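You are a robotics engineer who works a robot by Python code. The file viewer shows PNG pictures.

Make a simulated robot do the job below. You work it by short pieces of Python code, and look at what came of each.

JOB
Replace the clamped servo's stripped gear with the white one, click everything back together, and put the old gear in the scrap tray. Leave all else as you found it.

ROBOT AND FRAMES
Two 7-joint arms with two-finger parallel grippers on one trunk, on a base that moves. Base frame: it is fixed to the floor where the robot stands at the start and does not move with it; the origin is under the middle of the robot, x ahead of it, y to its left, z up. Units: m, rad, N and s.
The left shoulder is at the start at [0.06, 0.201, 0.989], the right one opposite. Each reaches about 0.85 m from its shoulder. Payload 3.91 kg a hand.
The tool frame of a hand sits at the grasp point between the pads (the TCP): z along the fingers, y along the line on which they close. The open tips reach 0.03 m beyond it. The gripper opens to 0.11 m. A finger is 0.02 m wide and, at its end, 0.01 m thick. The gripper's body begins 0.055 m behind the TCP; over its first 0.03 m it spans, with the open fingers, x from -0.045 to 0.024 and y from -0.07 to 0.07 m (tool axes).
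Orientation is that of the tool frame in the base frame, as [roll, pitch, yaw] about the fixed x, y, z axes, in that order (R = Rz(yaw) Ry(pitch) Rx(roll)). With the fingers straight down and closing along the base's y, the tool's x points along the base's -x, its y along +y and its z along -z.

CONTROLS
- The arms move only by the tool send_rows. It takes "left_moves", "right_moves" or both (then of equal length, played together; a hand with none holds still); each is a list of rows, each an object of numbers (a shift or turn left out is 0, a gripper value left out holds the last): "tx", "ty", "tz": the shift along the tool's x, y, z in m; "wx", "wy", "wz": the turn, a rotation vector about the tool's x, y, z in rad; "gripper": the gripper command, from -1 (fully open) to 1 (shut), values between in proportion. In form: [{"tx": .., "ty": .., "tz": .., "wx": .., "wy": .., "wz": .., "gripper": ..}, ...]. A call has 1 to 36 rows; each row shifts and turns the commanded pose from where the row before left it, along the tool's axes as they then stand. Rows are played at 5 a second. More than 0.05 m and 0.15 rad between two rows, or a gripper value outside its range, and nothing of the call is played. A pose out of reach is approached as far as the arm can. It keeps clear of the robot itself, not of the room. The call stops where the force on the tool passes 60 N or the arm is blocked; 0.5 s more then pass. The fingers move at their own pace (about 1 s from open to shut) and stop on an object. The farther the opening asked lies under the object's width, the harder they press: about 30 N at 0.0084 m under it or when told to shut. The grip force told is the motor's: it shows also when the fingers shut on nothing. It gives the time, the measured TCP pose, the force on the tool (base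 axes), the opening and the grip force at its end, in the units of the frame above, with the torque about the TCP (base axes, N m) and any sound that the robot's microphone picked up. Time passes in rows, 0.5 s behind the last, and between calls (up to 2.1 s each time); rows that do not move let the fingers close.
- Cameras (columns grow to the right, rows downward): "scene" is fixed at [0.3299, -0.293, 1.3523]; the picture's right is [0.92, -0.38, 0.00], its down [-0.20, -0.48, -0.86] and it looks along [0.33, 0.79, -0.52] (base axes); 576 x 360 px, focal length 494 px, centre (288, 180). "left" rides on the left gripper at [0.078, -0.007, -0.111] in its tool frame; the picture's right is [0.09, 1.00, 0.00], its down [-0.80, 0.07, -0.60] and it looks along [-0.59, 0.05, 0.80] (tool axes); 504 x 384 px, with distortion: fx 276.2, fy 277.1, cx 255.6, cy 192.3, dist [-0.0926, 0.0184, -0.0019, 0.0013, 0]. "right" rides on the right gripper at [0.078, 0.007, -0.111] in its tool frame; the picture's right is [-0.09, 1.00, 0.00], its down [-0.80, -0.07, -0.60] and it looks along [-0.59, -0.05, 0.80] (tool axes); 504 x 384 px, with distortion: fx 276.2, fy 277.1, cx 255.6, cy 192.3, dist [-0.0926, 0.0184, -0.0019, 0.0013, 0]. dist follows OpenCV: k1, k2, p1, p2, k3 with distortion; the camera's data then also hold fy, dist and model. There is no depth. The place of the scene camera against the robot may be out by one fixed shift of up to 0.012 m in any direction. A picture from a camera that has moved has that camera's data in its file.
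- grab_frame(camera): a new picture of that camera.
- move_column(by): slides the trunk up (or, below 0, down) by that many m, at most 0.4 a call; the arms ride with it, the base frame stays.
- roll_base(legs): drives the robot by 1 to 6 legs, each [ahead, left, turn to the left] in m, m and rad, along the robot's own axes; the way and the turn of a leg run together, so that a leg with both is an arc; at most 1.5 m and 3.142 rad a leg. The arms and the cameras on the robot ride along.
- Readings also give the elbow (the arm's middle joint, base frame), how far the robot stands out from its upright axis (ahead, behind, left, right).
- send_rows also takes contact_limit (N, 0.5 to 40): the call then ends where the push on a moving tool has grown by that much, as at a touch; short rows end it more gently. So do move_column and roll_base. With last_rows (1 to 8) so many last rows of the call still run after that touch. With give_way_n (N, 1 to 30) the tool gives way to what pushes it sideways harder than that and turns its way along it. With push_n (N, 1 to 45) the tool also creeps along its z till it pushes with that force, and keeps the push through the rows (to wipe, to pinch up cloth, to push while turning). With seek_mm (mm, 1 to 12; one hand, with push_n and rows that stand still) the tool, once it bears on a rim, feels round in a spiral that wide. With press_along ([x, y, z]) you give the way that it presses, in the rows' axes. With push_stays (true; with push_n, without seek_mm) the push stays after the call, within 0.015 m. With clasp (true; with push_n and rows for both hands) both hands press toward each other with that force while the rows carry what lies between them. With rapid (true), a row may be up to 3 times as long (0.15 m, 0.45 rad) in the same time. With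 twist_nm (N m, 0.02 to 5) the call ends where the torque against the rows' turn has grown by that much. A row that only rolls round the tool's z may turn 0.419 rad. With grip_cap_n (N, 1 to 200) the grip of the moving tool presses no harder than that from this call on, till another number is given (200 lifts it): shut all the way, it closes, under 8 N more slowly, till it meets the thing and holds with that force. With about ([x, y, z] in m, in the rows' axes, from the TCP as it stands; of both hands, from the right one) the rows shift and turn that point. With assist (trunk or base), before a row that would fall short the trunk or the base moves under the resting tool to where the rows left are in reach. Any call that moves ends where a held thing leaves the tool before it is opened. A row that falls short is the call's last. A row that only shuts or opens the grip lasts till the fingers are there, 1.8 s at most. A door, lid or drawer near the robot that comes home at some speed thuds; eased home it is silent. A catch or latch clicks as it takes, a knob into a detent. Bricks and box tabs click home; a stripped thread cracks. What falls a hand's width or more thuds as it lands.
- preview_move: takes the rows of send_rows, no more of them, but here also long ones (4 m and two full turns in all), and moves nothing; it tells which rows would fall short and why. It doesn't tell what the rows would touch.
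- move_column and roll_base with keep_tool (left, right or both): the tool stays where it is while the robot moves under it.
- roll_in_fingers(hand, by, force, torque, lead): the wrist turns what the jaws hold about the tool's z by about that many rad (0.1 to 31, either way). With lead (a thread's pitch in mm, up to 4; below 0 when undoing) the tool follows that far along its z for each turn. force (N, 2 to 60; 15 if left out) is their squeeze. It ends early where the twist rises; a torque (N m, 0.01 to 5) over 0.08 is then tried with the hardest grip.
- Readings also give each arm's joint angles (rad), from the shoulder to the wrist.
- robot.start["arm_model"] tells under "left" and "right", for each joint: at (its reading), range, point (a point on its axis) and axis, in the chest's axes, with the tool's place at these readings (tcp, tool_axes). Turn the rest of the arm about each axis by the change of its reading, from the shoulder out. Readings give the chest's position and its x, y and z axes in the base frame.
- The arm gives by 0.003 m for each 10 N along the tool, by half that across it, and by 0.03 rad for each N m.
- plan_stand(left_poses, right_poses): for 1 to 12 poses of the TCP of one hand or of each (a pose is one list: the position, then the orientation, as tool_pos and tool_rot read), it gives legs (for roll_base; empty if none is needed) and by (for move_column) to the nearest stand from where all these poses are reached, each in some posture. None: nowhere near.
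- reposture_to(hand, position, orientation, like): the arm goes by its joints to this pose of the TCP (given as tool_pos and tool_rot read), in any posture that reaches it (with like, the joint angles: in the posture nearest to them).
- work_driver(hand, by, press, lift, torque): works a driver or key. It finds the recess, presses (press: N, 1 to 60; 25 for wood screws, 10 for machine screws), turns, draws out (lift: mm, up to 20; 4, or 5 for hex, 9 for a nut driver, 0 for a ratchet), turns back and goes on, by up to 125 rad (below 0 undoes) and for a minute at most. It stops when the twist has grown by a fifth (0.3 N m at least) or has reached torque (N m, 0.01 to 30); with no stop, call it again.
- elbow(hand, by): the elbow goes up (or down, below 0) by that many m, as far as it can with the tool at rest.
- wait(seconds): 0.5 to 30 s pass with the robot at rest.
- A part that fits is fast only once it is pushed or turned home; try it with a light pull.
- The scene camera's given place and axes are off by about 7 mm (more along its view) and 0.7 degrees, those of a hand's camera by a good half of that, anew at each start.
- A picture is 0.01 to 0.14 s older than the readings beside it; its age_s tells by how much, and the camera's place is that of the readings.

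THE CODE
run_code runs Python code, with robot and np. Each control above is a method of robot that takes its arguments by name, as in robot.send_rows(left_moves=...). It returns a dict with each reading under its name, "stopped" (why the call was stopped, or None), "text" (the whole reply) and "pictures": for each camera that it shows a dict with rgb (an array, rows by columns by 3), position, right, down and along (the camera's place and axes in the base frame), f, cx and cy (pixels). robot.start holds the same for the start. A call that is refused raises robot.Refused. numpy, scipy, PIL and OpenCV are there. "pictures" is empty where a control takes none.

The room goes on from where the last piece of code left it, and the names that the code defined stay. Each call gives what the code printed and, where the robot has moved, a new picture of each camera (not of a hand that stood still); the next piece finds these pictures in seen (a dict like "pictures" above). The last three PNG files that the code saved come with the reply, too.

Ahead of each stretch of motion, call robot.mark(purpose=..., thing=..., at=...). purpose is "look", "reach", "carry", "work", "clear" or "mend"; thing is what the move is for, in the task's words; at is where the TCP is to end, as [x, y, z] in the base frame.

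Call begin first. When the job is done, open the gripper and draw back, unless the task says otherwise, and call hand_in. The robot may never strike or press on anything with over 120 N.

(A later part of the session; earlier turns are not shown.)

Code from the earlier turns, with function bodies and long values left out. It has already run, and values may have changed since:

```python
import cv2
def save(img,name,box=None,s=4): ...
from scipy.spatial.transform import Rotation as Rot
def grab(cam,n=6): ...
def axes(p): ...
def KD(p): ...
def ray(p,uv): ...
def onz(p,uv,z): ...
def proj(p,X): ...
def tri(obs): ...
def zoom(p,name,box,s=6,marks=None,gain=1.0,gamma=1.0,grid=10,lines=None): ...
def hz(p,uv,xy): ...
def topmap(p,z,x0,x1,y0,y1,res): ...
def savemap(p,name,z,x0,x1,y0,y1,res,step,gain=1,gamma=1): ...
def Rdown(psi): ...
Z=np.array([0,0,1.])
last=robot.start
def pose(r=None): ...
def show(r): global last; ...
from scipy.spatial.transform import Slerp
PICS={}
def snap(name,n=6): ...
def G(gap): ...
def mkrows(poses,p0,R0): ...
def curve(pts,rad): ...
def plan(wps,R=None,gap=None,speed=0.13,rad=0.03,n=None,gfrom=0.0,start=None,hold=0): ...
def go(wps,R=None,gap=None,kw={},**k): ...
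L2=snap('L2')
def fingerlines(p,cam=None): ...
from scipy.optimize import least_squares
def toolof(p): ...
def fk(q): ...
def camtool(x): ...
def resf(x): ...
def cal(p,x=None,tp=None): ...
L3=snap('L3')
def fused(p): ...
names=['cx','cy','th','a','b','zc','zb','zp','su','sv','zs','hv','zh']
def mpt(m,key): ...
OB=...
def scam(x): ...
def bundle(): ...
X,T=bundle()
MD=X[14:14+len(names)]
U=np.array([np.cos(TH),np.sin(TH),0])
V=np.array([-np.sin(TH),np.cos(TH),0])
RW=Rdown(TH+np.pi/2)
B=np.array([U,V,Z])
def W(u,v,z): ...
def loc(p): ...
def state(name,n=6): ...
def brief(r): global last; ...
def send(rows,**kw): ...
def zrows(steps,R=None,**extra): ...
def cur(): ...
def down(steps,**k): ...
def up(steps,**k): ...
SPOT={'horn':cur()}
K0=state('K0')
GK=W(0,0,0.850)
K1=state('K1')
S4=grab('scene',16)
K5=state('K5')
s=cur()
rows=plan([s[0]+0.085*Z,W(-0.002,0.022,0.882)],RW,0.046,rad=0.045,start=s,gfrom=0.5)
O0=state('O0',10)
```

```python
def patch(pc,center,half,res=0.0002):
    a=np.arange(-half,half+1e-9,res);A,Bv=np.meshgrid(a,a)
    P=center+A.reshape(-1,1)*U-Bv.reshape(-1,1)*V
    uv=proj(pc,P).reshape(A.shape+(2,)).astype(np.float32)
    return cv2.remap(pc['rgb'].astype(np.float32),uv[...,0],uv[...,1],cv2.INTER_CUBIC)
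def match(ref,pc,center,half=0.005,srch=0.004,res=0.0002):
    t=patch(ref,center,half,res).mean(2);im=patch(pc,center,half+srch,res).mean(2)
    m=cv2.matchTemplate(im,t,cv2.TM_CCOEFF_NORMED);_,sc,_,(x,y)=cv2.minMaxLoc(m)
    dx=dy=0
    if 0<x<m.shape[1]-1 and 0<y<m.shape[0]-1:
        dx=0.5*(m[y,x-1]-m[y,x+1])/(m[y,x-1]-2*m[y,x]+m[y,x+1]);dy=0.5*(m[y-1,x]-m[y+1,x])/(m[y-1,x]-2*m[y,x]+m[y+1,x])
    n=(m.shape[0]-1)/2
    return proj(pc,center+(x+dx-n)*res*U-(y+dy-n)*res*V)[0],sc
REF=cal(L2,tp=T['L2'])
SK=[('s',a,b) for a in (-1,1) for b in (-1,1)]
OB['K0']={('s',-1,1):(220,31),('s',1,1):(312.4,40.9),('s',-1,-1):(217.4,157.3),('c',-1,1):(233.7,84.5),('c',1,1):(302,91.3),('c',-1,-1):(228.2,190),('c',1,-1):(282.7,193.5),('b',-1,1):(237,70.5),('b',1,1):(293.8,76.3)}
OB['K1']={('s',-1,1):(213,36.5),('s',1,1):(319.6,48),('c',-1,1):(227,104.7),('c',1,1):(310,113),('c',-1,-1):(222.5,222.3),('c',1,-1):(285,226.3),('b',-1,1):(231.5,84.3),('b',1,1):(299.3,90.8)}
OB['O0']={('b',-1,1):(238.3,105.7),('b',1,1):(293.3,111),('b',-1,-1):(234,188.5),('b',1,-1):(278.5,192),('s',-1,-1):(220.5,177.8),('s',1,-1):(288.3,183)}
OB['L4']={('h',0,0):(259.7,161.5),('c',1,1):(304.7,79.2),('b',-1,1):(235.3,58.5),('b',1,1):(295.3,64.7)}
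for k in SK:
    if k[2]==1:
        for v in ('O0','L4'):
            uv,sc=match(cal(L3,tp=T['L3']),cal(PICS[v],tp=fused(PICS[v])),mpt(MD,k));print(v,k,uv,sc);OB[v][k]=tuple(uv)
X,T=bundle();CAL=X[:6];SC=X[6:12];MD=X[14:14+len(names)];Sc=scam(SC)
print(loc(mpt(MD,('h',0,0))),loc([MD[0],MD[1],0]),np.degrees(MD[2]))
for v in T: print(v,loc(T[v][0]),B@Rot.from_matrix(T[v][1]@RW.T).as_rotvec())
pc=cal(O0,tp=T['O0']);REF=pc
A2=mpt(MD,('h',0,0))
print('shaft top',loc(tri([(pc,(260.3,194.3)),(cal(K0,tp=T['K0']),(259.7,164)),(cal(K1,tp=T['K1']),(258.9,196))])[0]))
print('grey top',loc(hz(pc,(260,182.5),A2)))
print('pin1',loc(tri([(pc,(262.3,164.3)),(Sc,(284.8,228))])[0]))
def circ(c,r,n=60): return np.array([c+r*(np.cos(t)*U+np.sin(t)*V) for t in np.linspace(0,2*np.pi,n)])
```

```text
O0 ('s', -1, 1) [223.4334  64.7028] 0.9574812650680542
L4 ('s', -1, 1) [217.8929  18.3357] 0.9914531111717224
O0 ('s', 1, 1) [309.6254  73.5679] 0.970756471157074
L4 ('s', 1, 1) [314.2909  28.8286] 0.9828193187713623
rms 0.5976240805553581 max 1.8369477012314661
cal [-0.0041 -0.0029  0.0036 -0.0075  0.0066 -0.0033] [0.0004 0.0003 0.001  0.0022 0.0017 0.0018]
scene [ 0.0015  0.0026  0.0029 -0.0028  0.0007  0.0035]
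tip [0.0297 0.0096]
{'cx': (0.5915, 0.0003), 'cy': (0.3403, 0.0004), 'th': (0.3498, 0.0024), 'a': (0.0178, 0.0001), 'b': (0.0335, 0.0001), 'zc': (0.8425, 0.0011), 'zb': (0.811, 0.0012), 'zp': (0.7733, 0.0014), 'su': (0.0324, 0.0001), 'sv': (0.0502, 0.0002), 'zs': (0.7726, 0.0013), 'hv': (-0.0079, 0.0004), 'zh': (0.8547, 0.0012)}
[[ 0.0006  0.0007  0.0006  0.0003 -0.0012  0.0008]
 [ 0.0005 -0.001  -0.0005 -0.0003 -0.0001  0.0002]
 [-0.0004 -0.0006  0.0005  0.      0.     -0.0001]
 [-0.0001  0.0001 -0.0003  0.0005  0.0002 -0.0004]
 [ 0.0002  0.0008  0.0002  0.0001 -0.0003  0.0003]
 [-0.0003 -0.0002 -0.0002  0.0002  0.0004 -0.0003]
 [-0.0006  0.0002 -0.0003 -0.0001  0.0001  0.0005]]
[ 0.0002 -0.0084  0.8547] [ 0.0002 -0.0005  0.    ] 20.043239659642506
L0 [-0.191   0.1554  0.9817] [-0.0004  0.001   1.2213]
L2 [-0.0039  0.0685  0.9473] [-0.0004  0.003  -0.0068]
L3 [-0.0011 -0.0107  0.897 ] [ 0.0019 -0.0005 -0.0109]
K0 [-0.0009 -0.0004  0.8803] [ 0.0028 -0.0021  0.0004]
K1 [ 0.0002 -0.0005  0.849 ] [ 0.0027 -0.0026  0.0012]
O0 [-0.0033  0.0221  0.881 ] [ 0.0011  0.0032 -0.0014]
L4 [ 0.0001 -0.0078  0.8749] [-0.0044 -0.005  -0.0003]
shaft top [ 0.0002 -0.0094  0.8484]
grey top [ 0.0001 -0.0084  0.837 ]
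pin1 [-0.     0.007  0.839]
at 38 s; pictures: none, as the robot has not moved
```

```python
send(plan([W(0.0002,-0.0088,0.881),W(0.0002,-0.0088,0.870)],RW,0.038,speed=0.06,rad=0.02,start=T['O0']))
O1=state('O1',10)
def vispose(p,ref=None,keys=SK,prior=None,thr=0.85,verbose=True):
    ref=ref or REF;t0,R0=prior or cur();obs=[]
    pc=cal(p,tp=(t0,R0))
    for k in keys:
        uv,sc=match(ref,pc,mpt(MD,k))
        if sc>thr and uv[1]>6: obs.append((mpt(MD,k),uv))
    def res(e):
        pc=cal(p,tp=(t0+e[:3],Rot.from_rotvec(e[3:]).as_matrix()@R0))
        return np.r_[np.ravel([(proj(pc,P)[0]-uv)/0.3 for P,uv in obs]),e[:3]/0.0006,e[3:]/0.0012]
    o=least_squares(res,np.zeros(6),x_scale=.002);e=o.x
    t,R=t0+e[:3],Rot.from_rotvec(e[3:]).as_matrix()@R0
    if verbose: print('vis',len(obs),loc(t),B@Rot.from_matrix(R@RW.T).as_rotvec(),'tip',loc(t+0.03*R[:,2]),'res',np.abs(o.fun).max().round(2))
    p['vis']=(t,R);return t,R
tp=vispose(O1);pc1=cal(O1,tp=tp)
def model(pc,spec): return [proj(pc,circ(W(0.0002,v,z),r)) for v,z,r in spec]
spec=[(-0.0088,0.8365,0.013),(0.0078,0.831,0.013),(0.0078,0.8365,0.0047),(-0.0088,0.8495,0.003)]
zoom(O1,'a.png',(220,60,305,175),10,gamma=0.7,lines=model(pc1,spec))
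zoom(O0,'b.png',(220,100,305,205),10,gamma=0.7,lines=model(REF,spec))
zoom(S4,'c.png',(262,215,318,265),18,gamma=.7,grid=5,lines=model(Sc,spec[:2]+[(-0.0088,0.8205,0.013)]))
```

```text
time: 39.4 | left_tool_pos: [0.5961, 0.3333, 0.8705] | left_force: [0.4, 0.3, 1.0] | left_moment: [-0.01, 0.0, -0.02] | left_finger_gap: 0.0384 | left_grasp_force: 0.1 | chest position: [0.031, 0.1805, 0.9882] | stopped: None
O1 read [ 0.002  -0.0086  0.8705] cam [ 0.0015 -0.0086  0.8717] fk [ 0.002  -0.0087  0.8713] rot(U,V,Z) [-0.0054 -0.0022 -0.0005] [-0.0043 -0.0062 -0.    ] F [0.4786 0.1447 1.    ]
vis 3 [ 0.001  -0.0088  0.8708] [-0.0054 -0.0018 -0.0002] tip [ 0.001  -0.009   0.8408] res 1.32
at 39 s; pictures: scene, left, a.png, b.png, c.png
```

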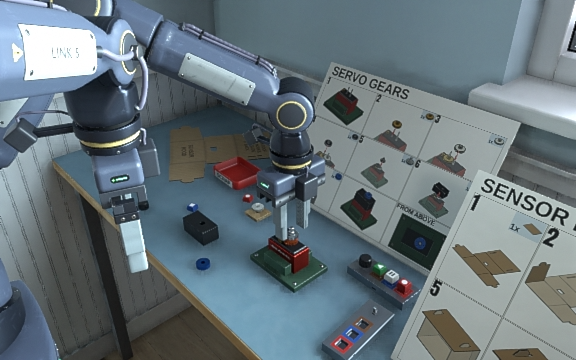

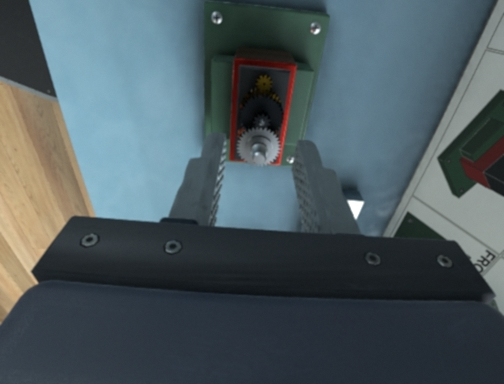

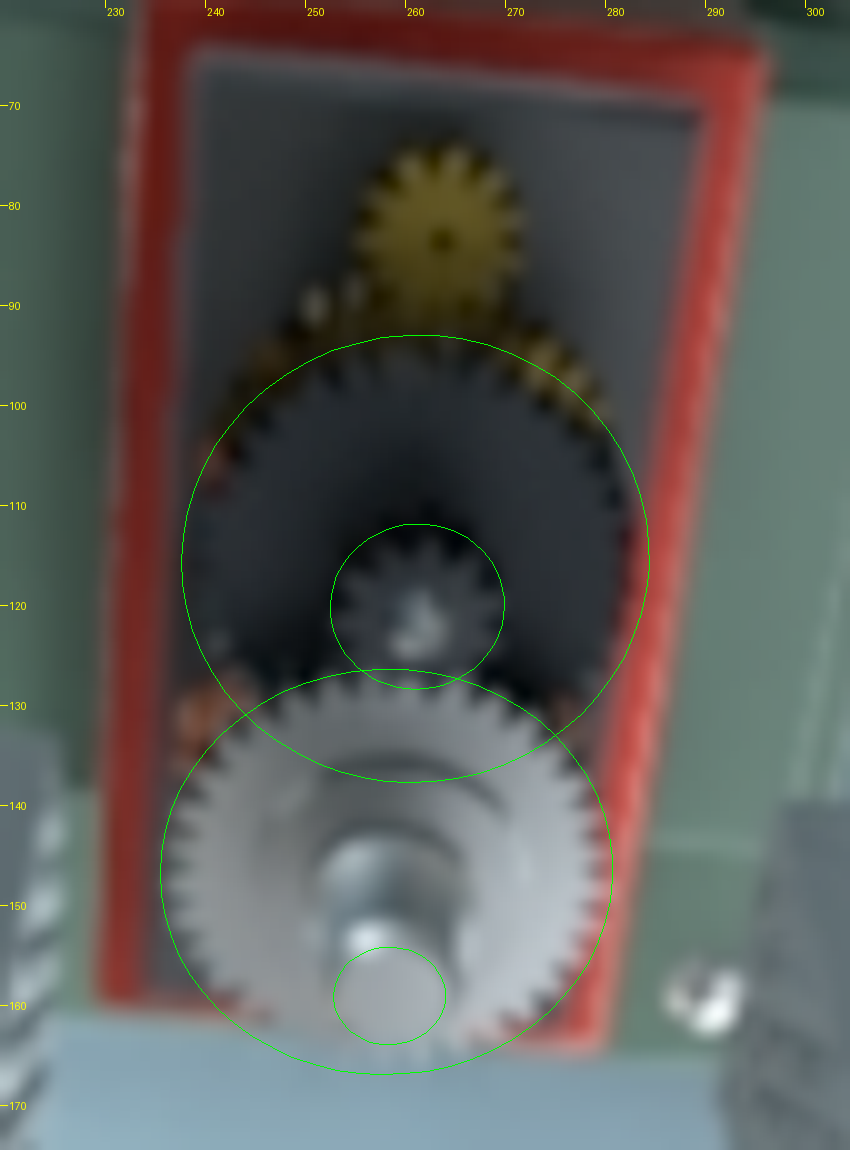

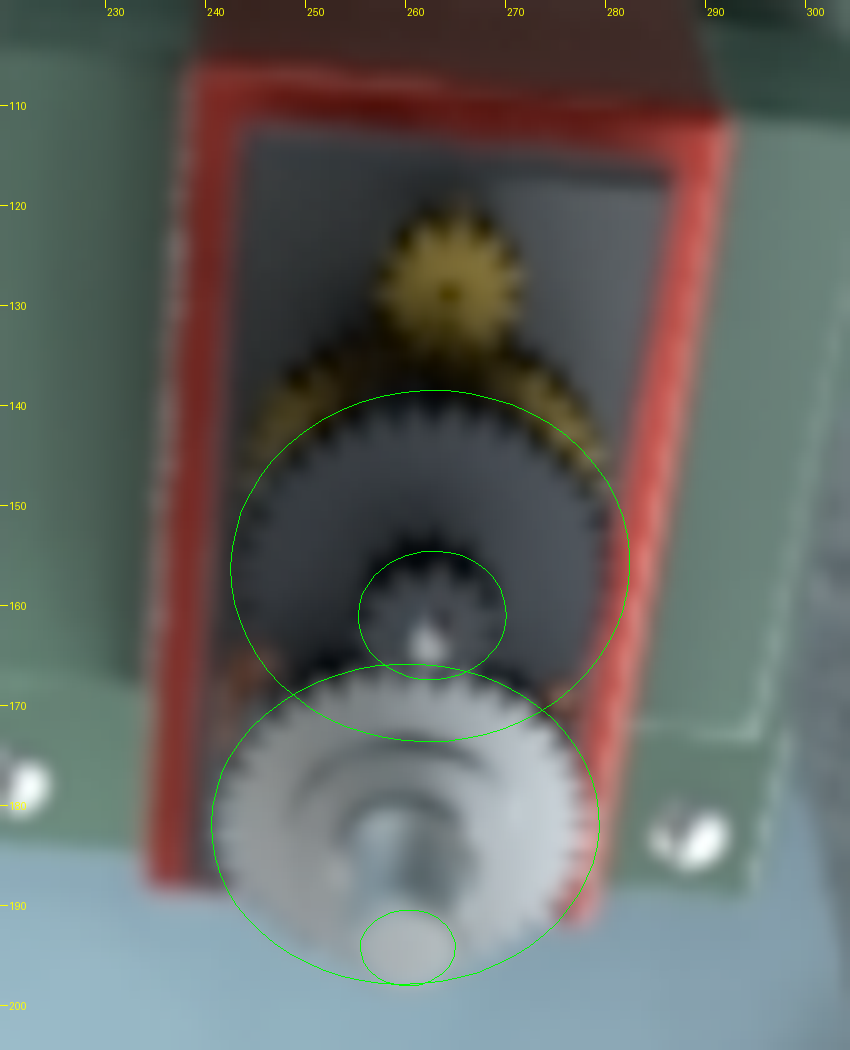

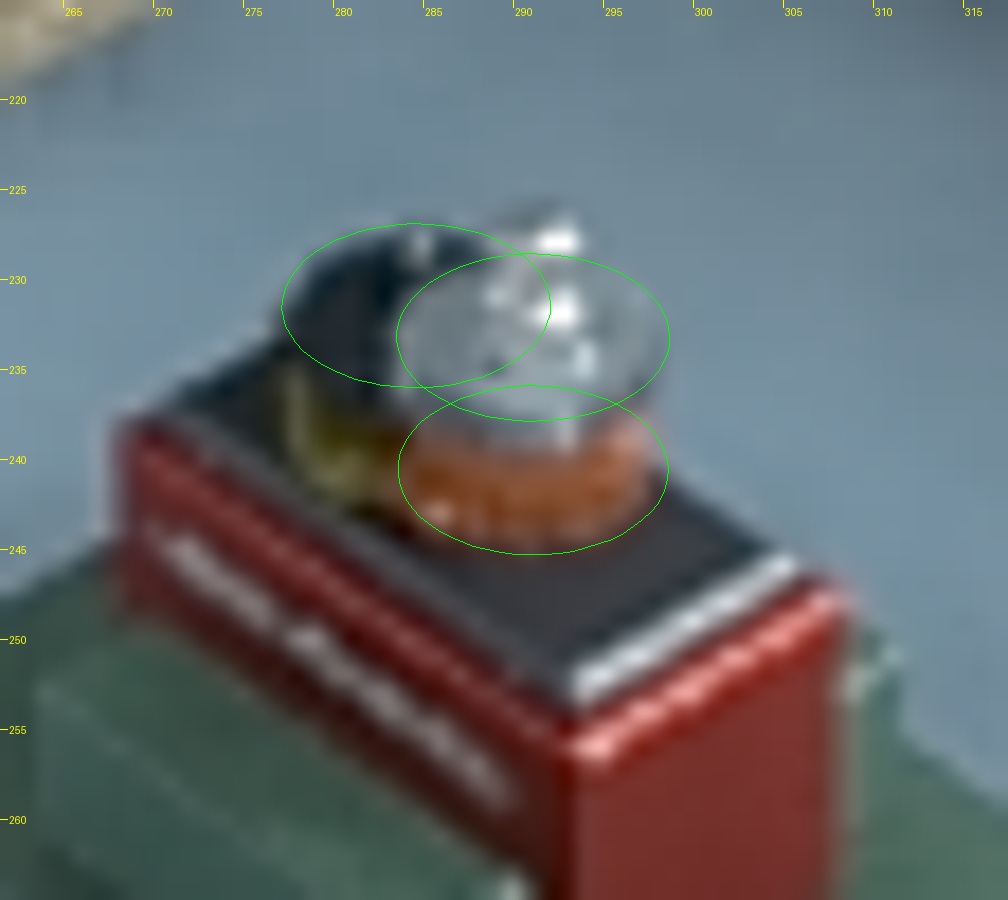

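```python
V2=-0.0086;V1=0.0074;U0=0.0002
def rel(tp,target,n=None,gap=None,steps=None,R=None):
    # straight rows from a measured pose to a target, keeping the orientation unless R is given
    t,R0=tp;d=np.array(target)-t;w=np.array(steps if steps is not None else np.diff([(lambda x:x*x*(3-2*x))(i/n) for i in range(n+1)]),float);f=np.cumsum(w)/w.sum()
    sl=Slerp([0,1],Rot.from_matrix([R0,R0 if R is None else R]))
    return mkrows([(t+d*x,sl(min(x,1)).as_matrix(),None if gap is None else G(gap)) for x in f],t,R0)
SHUT=[dict(gripper=1),dict(gripper=1)]
send(rel(tp,W(U0,V2,0.8617),3,R=RW)+SHUT,contact_limit=15)
O2=state('O2',10);tp=vispose(O2)
zoom(O2,'a.png',(215,60,310,190),8,gamma=0.7)
zoom(grab('scene'),'c.png',(262,205,318,265),14,gamma=.7,grid=5)
```

```text
time: 41.2 | left_tool_pos: [0.5948, 0.3321, 0.8631] | left_force: [0.4, 0.4, -0.6] | left_mean force: [0.25, 0.1, -0.17] | left_moment: [0.06, -0.01, 0.02] | left_finger_gap: 0.0214 | left_grasp_force: 30.0 | chest position: [0.031, 0.1806, 0.9882] | stopped: None
O2 read [ 0.0004 -0.0093  0.8631] cam [ 0.0009 -0.0088  0.862 ] fk [ 0.0005 -0.0087  0.8621] rot(U,V,Z) [ 0.0025 -0.0056 -0.0001] [ 0.0034 -0.0098  0.0011] F [ 0.5129  0.2386 -0.6   ]
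vis 2 [-0.     -0.0091  0.8621] [ 0.0024 -0.0053 -0.0001] tip [ 0.0001 -0.009   0.8321] res 0.96
at 41 s; pictures: scene, left, a.png, c.png
```

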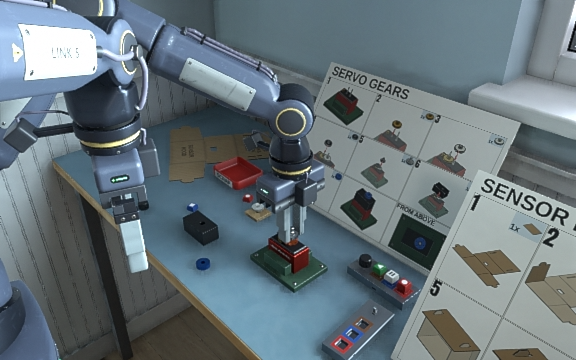

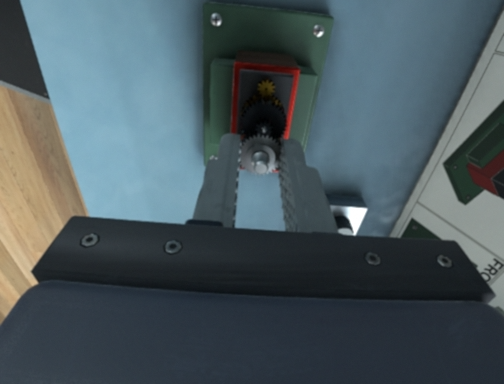

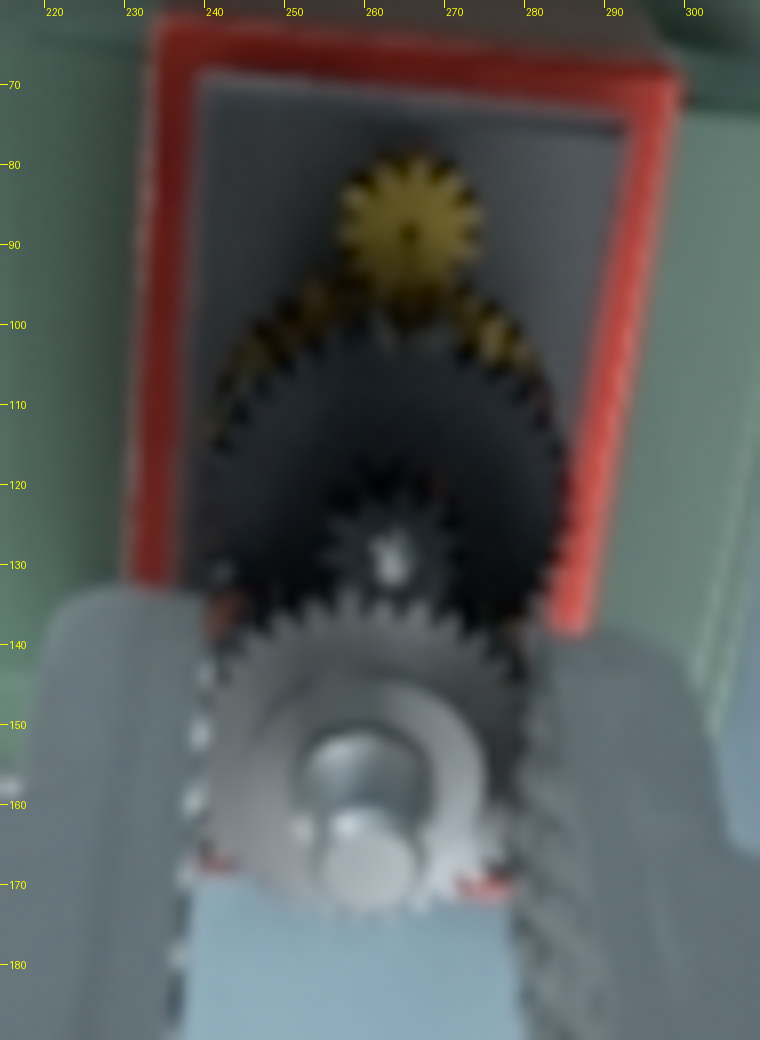

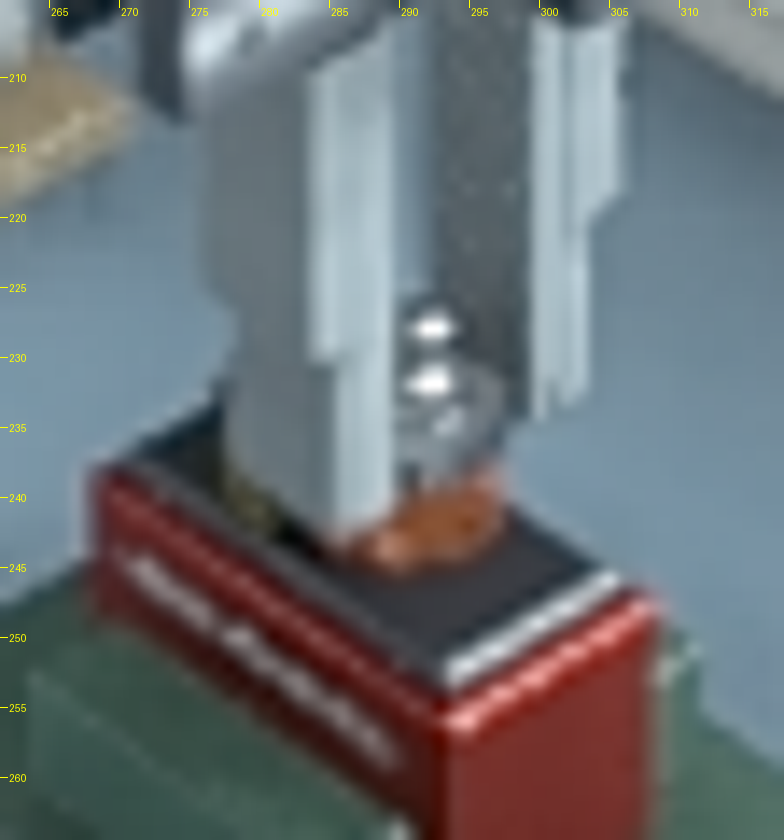

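```python
robot.mark(purpose='work',thing="pull the grey output gear off its pin",at=list(W(U0,V2,0.884)))
send(up([1,2,2,2,2,3,3,4,3]),contact_limit=25)
O3=state('O3',10);tp=vispose(O3)
zoom(O3,'a.png',(215,50,310,190),8,gamma=0.7)
zoom(grab('scene'),'c.png',(262,205,318,265),14,gamma=.7,grid=5)
```

```text
time: 43.3 | left_tool_pos: [0.5949, 0.3327, 0.8838] | left_force: [-0.3, 0.6, -0.2] | left_moment: [-0.03, -0.01, -0.01] | left_finger_gap: 0.0214 | left_grasp_force: 30.0 | chest position: [0.0309, 0.1805, 0.9882] | stopped: None
O3 read [ 0.0007 -0.0088  0.8838] cam [-0.0002 -0.0104  0.8841] fk [-0.0005 -0.0084  0.8833] rot(U,V,Z) [ 0.0012 -0.0048 -0.001 ] [ 0.0017 -0.0085  0.0008] F [-0.0761  0.6665 -0.2   ]
vis 2 [-0.001  -0.0087  0.883 ] [ 0.0013 -0.0044 -0.001 ] tip [-0.0008 -0.0087  0.853 ] res 1.75
at 43 s; pictures: scene, left, a.png, c.png
```

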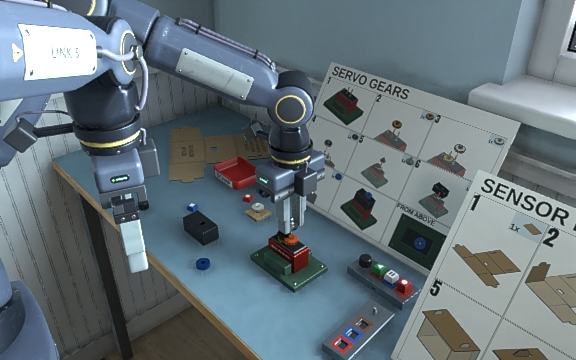

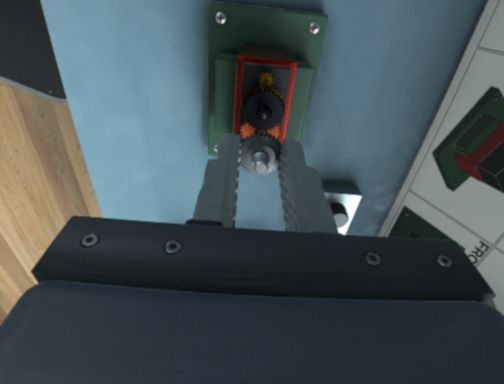

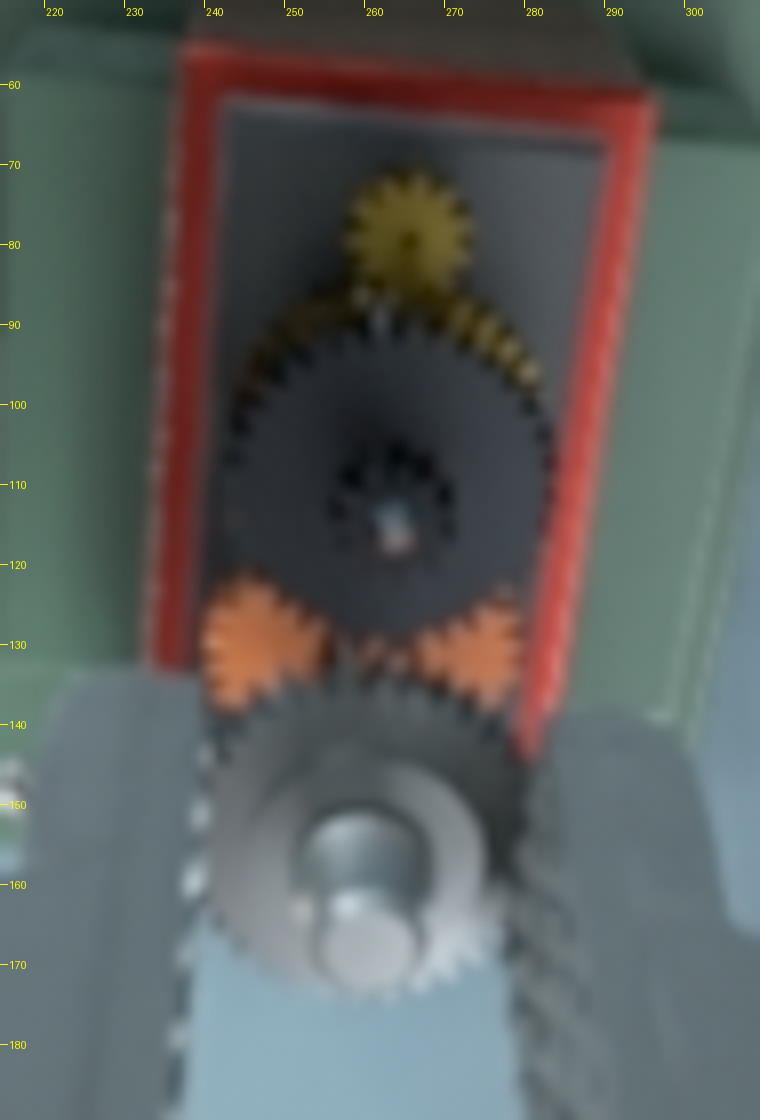

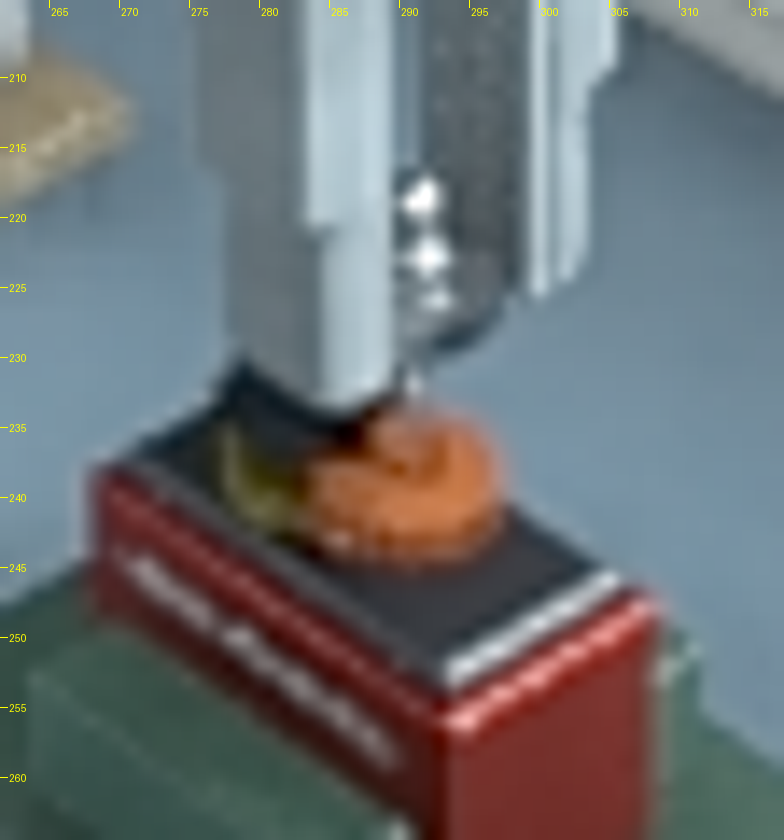

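```python
robot.mark(purpose='carry',thing="the grey output gear, to a free spot on the table",at=list(W(-0.055,0.10,0.790)))
send(plan([W(-0.055,0.10,0.890),W(-0.055,0.10,0.7965)],RW,rad=0.065,start=tp))
state('O4',1)
send(down([1.5,1.5]+[1.0]*7),contact_limit=2.5)
O5=state('O5');SPOT['grey']=cur()
zoom(O5,'a.png',(215,110,310,190),8,gamma=0.7)
```

```text
time: 45.7 | left_tool_pos: [0.5066, 0.4167, 0.797] | left_force: [0.2, -0.6, -0.2] | left_moment: [0.02, 0.02, 0.01] | left_finger_gap: 0.0214 | left_grasp_force: 29.9 | chest position: [0.0307, 0.1808, 0.9882] | stopped: None
O4 read [-0.0534  0.1004  0.797 ] cam [-0.0542  0.0999  0.7981] fk [-0.0542  0.1004  0.7963] rot(U,V,Z) [ 0.0009 -0.0025 -0.0009] [ 0.0019 -0.004   0.0016] F [-0.0178 -0.6322 -0.2   ]
time: 48.0 | left_tool_pos: [0.5057, 0.4161, 0.7886] | left_force: [-0.5, -0.3, -0.5] | left_moment: [0.03, 0.0, 0.01] | left_finger_gap: 0.0214 | left_grasp_force: 29.5 | chest position: [0.0307, 0.1808, 0.9881] | stopped in row 9 (left hand): the force on the tool changed by as much as was asked; the commanded pose now lies on the row's line, as far along as the tool got | stopped: stopped in row 9 (left hand): the force on the tool changed by as much as was asked; the commanded pose now lies on the row's line, as far along as the tool got
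O5 read [-0.0545  0.1002  0.7886] cam [-0.0537  0.1001  0.7907] fk [-0.0544  0.0999  0.7894] rot(U,V,Z) [ 0.     -0.0028 -0.0008] [ 0.0012 -0.0055  0.0009] F [-0.5725 -0.1104 -0.5   ]
at 48 s; pictures: scene, left, a.png
```

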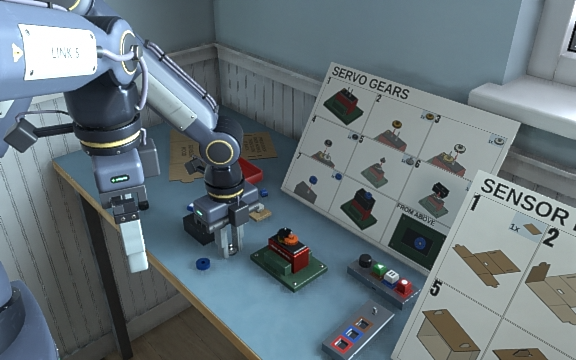

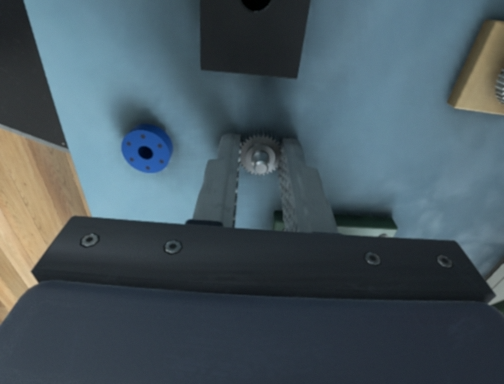

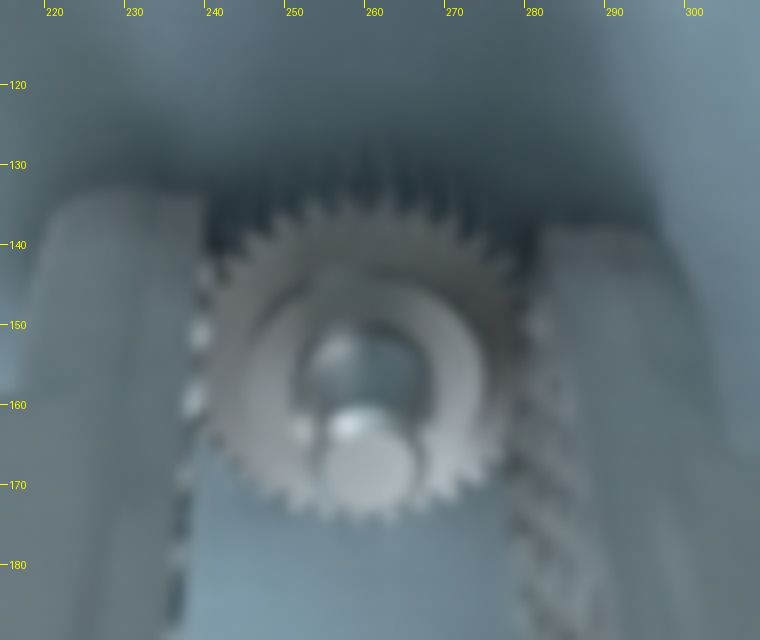

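```python
robot.mark(purpose='clear',thing="the grey output gear",at=list(SPOT['grey'][0]))
send([dict(gripper=G(0.038))])
O6=state('O6')
robot.mark(purpose='reach',thing="the black gear",at=list(W(U0,V1,0.8563)))
s=cur()
send(plan([s[0]+0.10*Z,W(U0,V1,0.889),W(U0,V1,0.866)],RW,rad=0.045,start=s))
B0=state('B0',10);tp=vispose(B0)
spec=[(V2,0.8255,0.0125),(V1,0.831,0.0125),(V1,0.8365,0.0047),(V2,0.831,0.0047),(V2,0.840,0.00125),(V1,0.840,0.00125)]
zoom(O6,'b.png',(215,110,310,190),8,gamma=0.7)
zoom(B0,'a.png',(215,80,310,190),10,gamma=0.7,lines=model(cal(B0,tp=tp),spec))
```

```text
time: 48.9 | left_tool_pos: [0.5066, 0.4157, 0.7888] | left_force: [0.4, 0.2, -0.4] | left_mean force: [-0.33, 0.16, -0.13] | left_moment: [0.02, 0.0, 0.01] | left_finger_gap: 0.0375 | left_grasp_force: 0.0 | chest position: [0.0307, 0.1808, 0.9882] | stopped: None
O6 read [-0.0538  0.0995  0.7888] cam [-0.0532  0.1015  0.7898] fk [-0.0531  0.1004  0.79  ] rot(U,V,Z) [ 0.     -0.0015 -0.    ] [ 0.0018 -0.006   0.    ] F [ 0.4443  0.0507 -0.4   ]
time: 51.1 | left_tool_pos: [0.5908, 0.3469, 0.8664] | left_force: [0.1, 0.0, -0.6] | left_moment: [0.05, 0.01, -0.01] | left_finger_gap: 0.0375 | left_grasp_force: 0.1 | chest position: [0.0309, 0.1806, 0.9882] | stopped: None
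B0 read [0.0017 0.006  0.8664] cam [0.0014 0.0067 0.8666] fk [0.0009 0.0061 0.8658] rot(U,V,Z) [ 0.0005 -0.0014 -0.0003] [ 0.0018 -0.0037  0.0017] F [ 0.0939 -0.0343 -0.6   ]
vis 3 [0.001  0.006  0.8659] [ 0.0005 -0.0013 -0.0005] tip [0.0011 0.006  0.8359] res 0.71
at 51 s; pictures: scene, left, b.png, a.png
```

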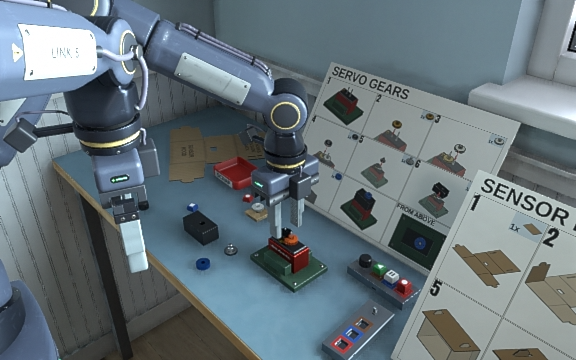

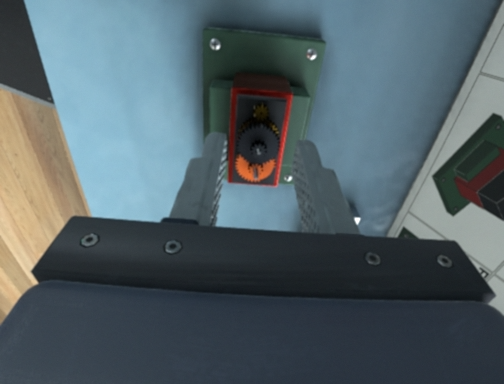

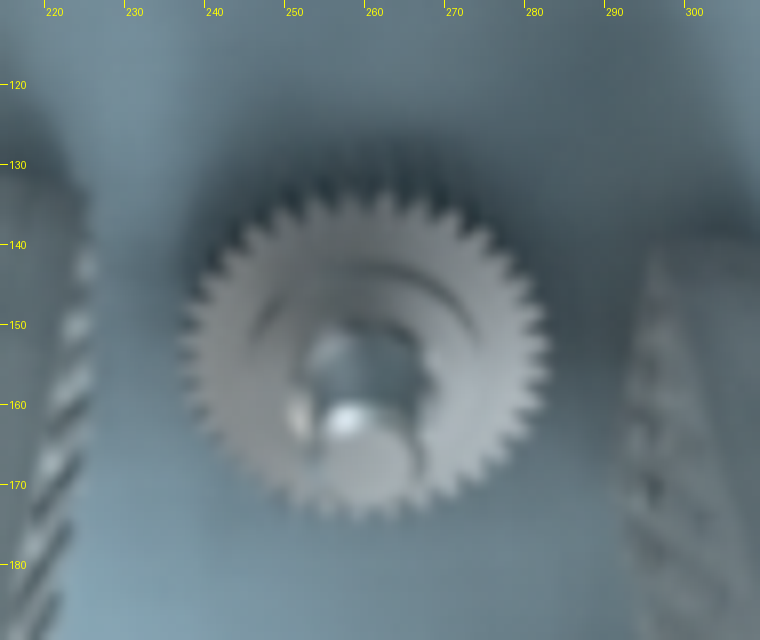

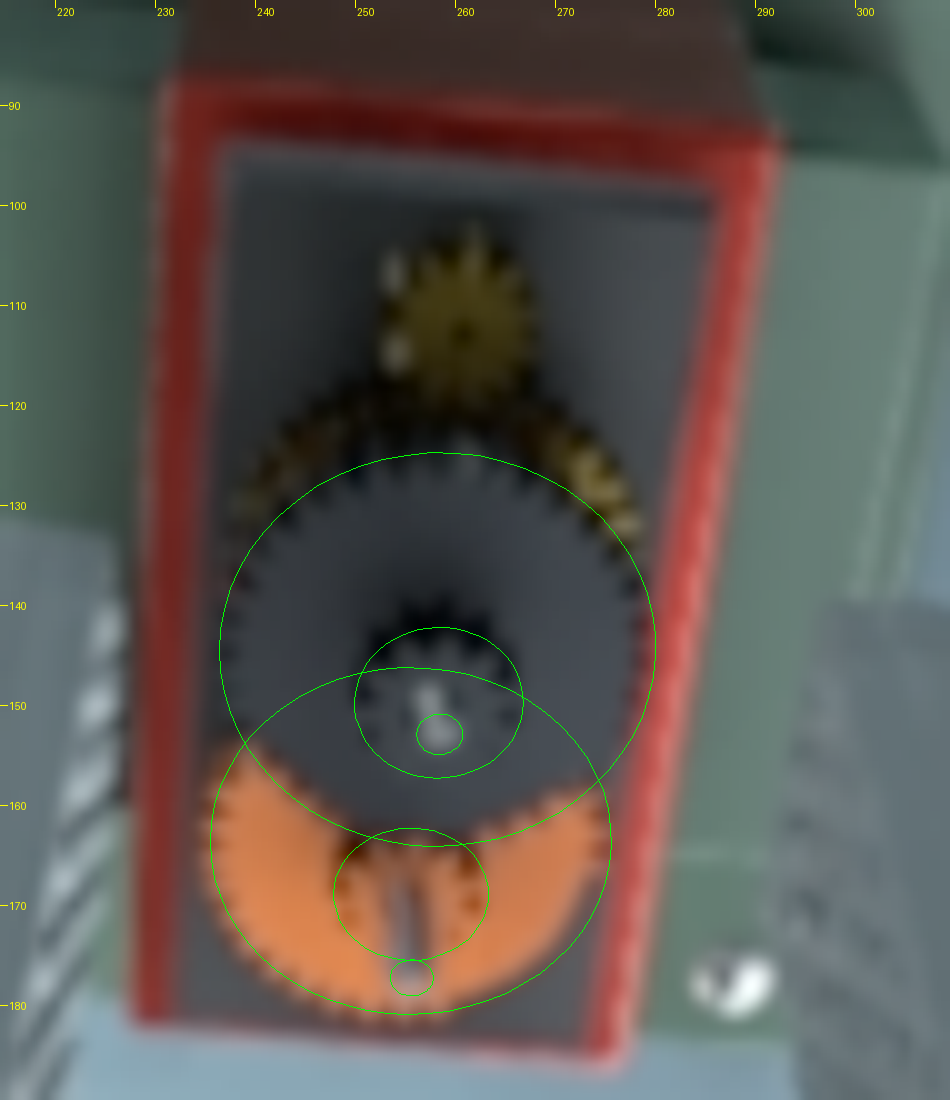

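```python
send(rel(tp,W(U0,V1,0.8564),3,R=RW)+SHUT,contact_limit=15)
B1=state('B1',10);tp=vispose(B1)
zoom(B1,'a.png',(215,80,310,200),7,gamma=0.6)
if last['stopped'] is None and 0.019<last['left_finger_gap']<0.026 and np.linalg.norm(last['left_force'])<5:
    robot.mark(purpose='work',thing="pull the black gear off its pin",at=list(W(U0,V1,0.883)))
    send(rel(tp,tp[0]+0.027*Z,steps=[1,2,2,3,3,3,3,4,4,2]),contact_limit=25)
    B2=state('B2',10);tp=vispose(B2)
    zoom(B2,'b.png',(215,70,310,190),7,gamma=0.6)
    zoom(grab('scene'),'c.png',(262,205,318,265),14,gamma=.7,grid=5)
```

```text
time: 52.9 | left_tool_pos: [0.5902, 0.3487, 0.857] | left_force: [3.1, 1.2, 1.1] | left_mean force: [1.98, 1.0, 0.05] | left_moment: [0.03, -0.06, 0.05] | left_finger_gap: 0.0217 | left_grasp_force: 30.0 | chest position: [0.0312, 0.1807, 0.9882] | stopped: None
B1 read [0.0018 0.0079 0.857 ] cam [0.0002 0.0077 0.8558] fk [0.0002 0.0091 0.8562] rot(U,V,Z) [ 0.0008 -0.003  -0.0009] [ 0.0032 -0.0061  0.002 ] F [3.3235 0.0645 1.1   ]
vis 2 [-0.0001  0.0079  0.8562] [ 0.0007 -0.0027 -0.0007] tip [0.     0.0079 0.8263] res 1.26
time: 55.2 | left_tool_pos: [0.5877, 0.3476, 0.8846] | left_force: [-0.2, 0.0, 0.5] | left_moment: [0.0, 0.0, 0.0] | left_finger_gap: 0.0217 | left_grasp_force: 29.9 | chest position: [0.0309, 0.1806, 0.9882] | stopped: None
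B2 read [-0.0009  0.0077  0.8846] cam [-0.0002  0.0064  0.8839] fk [-0.0005  0.0081  0.8835] rot(U,V,Z) [ 0.0006 -0.0001 -0.0013] [ 0.003  -0.0026 -0.0001] F [-0.1879  0.0686  0.5   ]
vis 2 [-0.0015  0.0073  0.8835] [ 0.0004  0.0004 -0.0013] tip [-0.0015  0.0073  0.8535] res 1.48
at 55 s; pictures: scene, left, a.png, b.png, c.png
```

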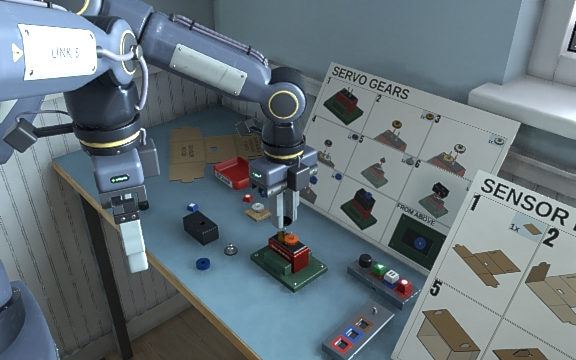

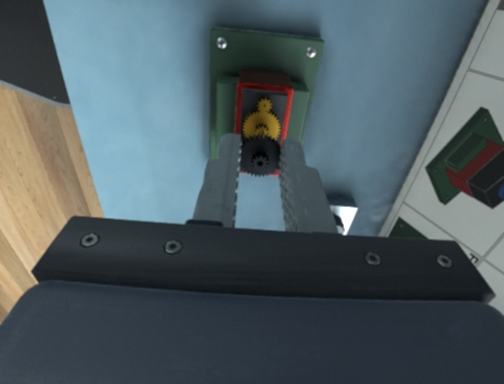

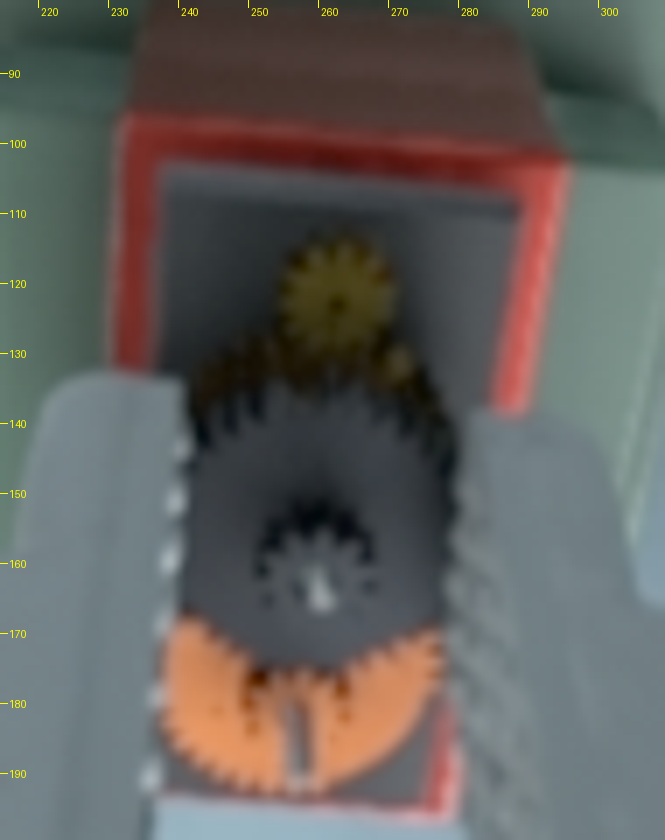

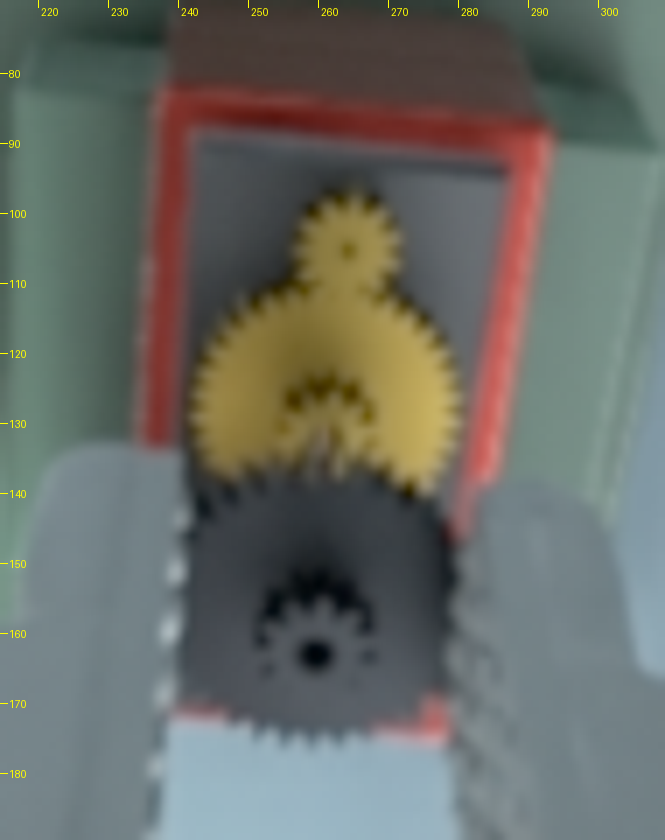

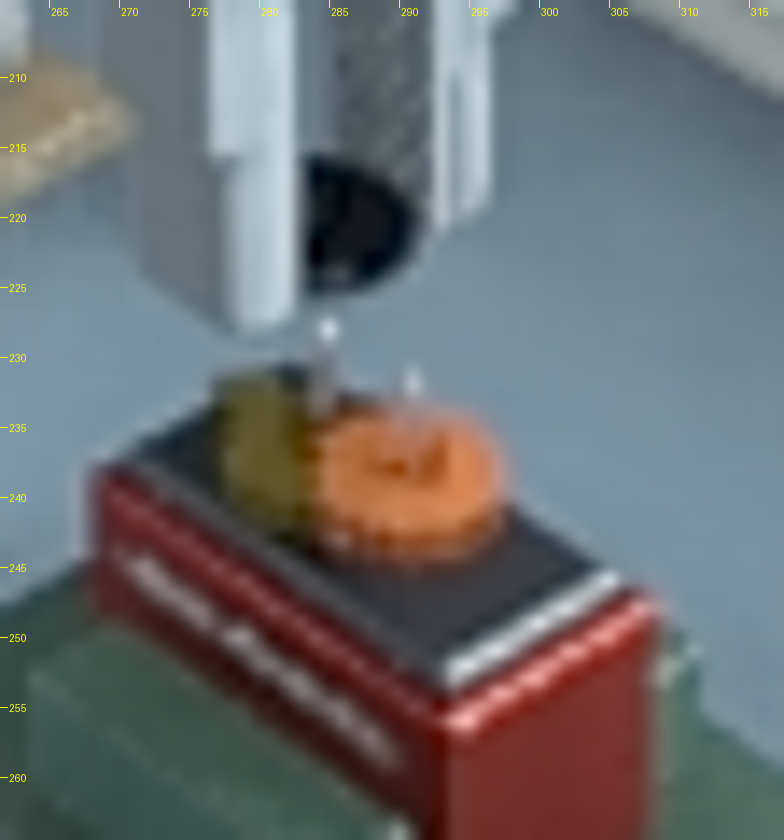

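```python
robot.mark(purpose='carry',thing="the black gear, to a free spot on the table",at=list(W(0.003,0.10,0.790)))
send(plan([W(0.003,0.10,0.886),W(0.003,0.10,0.7955)],RW,rad=0.05,start=tp))
state('B3',1)
send(down([1.5,1.5]+[1.0]*7),contact_limit=2.5)
B4=state('B4');SPOT['black']=cur()
if last['stopped'] and abs(SPOT['black'][0][2]-0.7898)<0.002:
    robot.mark(purpose='clear',thing="the black gear",at=list(SPOT['black'][0]))
    send([dict(gripper=G(0.038))])
    B5=state('B5')
    robot.mark(purpose='reach',thing="the stripped orange gear",at=list(W(U0,V2,0.851)))
    s=cur()
    send(plan([s[0]+0.095*Z,W(U0,V2,0.884),W(U0,V2,0.861)],RW,rad=0.045,start=s))
    R1=state('R1',10);tp=vispose(R1)
    spec=[(V2,0.8255,0.0125),(V1,0.820,0.0125),(V1,0.8255,0.0047),(V2,0.831,0.0047),(V2,0.840,0.00125),(V1,0.840,0.00125)]
    zoom(B5,'b.png',(215,110,310,190),8,gamma=0.6)
    zoom(R1,'a.png',(215,60,310,185),9,gamma=0.7,lines=model(cal(R1,tp=tp),spec))
```

```text
time: 57.4 | left_tool_pos: [0.5587, 0.436, 0.797] | left_force: [1.0, 0.2, 0.6] | left_moment: [0.01, 0.02, 0.03] | left_finger_gap: 0.0217 | left_grasp_force: 30.2 | chest position: [0.0308, 0.1808, 0.9882] | stopped: None
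B3 read [0.0021 0.1007 0.797 ] cam [0.002 0.101 0.796] fk [0.0017 0.1015 0.7955] rot(U,V,Z) [ 0.0006 -0.     -0.0002] [ 0.0019 -0.0022  0.0001] F [ 1.008 -0.155  0.6  ]
time: 59.5 | left_tool_pos: [0.5605, 0.4356, 0.7911] | left_force: [0.1, 0.1, 0.0] | left_moment: [-0.02, -0.01, -0.01] | left_finger_gap: 0.0217 | left_grasp_force: 29.9 | chest position: [0.0309, 0.1808, 0.9881] | stopped in row 8 (left hand): the force on the tool changed by as much as was asked; the commanded pose now lies on the row's line, as far along as the tool got | stopped: stopped in row 8 (left hand): the force on the tool changed by as much as was asked; the commanded pose now lies on the row's line, as far along as the tool got
B4 read [0.0037 0.0997 0.7911] cam [0.0038 0.0997 0.7898] fk [0.0035 0.1004 0.7893] rot(U,V,Z) [-0.0002 -0.0003 -0.0002] [ 0.0014 -0.0035  0.0002] F [0.1282 0.0597 0.    ]
time: 60.0 | left_tool_pos: [0.56, 0.4355, 0.7912] | left_force: [0.2, 0.3, -0.4] | left_mean force: [-0.04, -0.02, 0.3] | left_moment: [0.03, 0.04, 0.02] | left_finger_gap: 0.0376 | left_grasp_force: 0.1 | chest position: [0.0309, 0.1808, 0.9882] | stopped: None
B5 read [0.0032 0.0998 0.7912] cam [0.0033 0.0998 0.7898] fk [0.003  0.1004 0.7898] rot(U,V,Z) [-0.0004  0.0008 -0.0003] [ 0.0003 -0.0027 -0.0005] F [ 0.2907  0.2133 -0.4   ]
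time: 62.1 | left_tool_pos: [0.5949, 0.3344, 0.8605] | left_force: [0.1, 0.4, 0.6] | left_moment: [-0.01, 0.02, 0.0] | left_finger_gap: 0.0376 | left_grasp_force: 0.1 | chest position: [0.031, 0.1806, 0.9882] | stopped: None
R1 read [ 0.0013 -0.0072  0.8605] cam [-0.0007 -0.007   0.8612] fk [ 0.0004 -0.0073  0.8606] rot(U,V,Z) [ 0.001   0.0014 -0.0008] [ 0.0023 -0.0015  0.0003] F [0.2311 0.3415 0.6   ]
vis 2 [ 0.0001 -0.0074  0.861 ] [ 0.0009  0.0014 -0.001 ] tip [ 0.     -0.0074  0.831 ] res 0.58
at 62 s; pictures: scene, left, b.png, a.png
```

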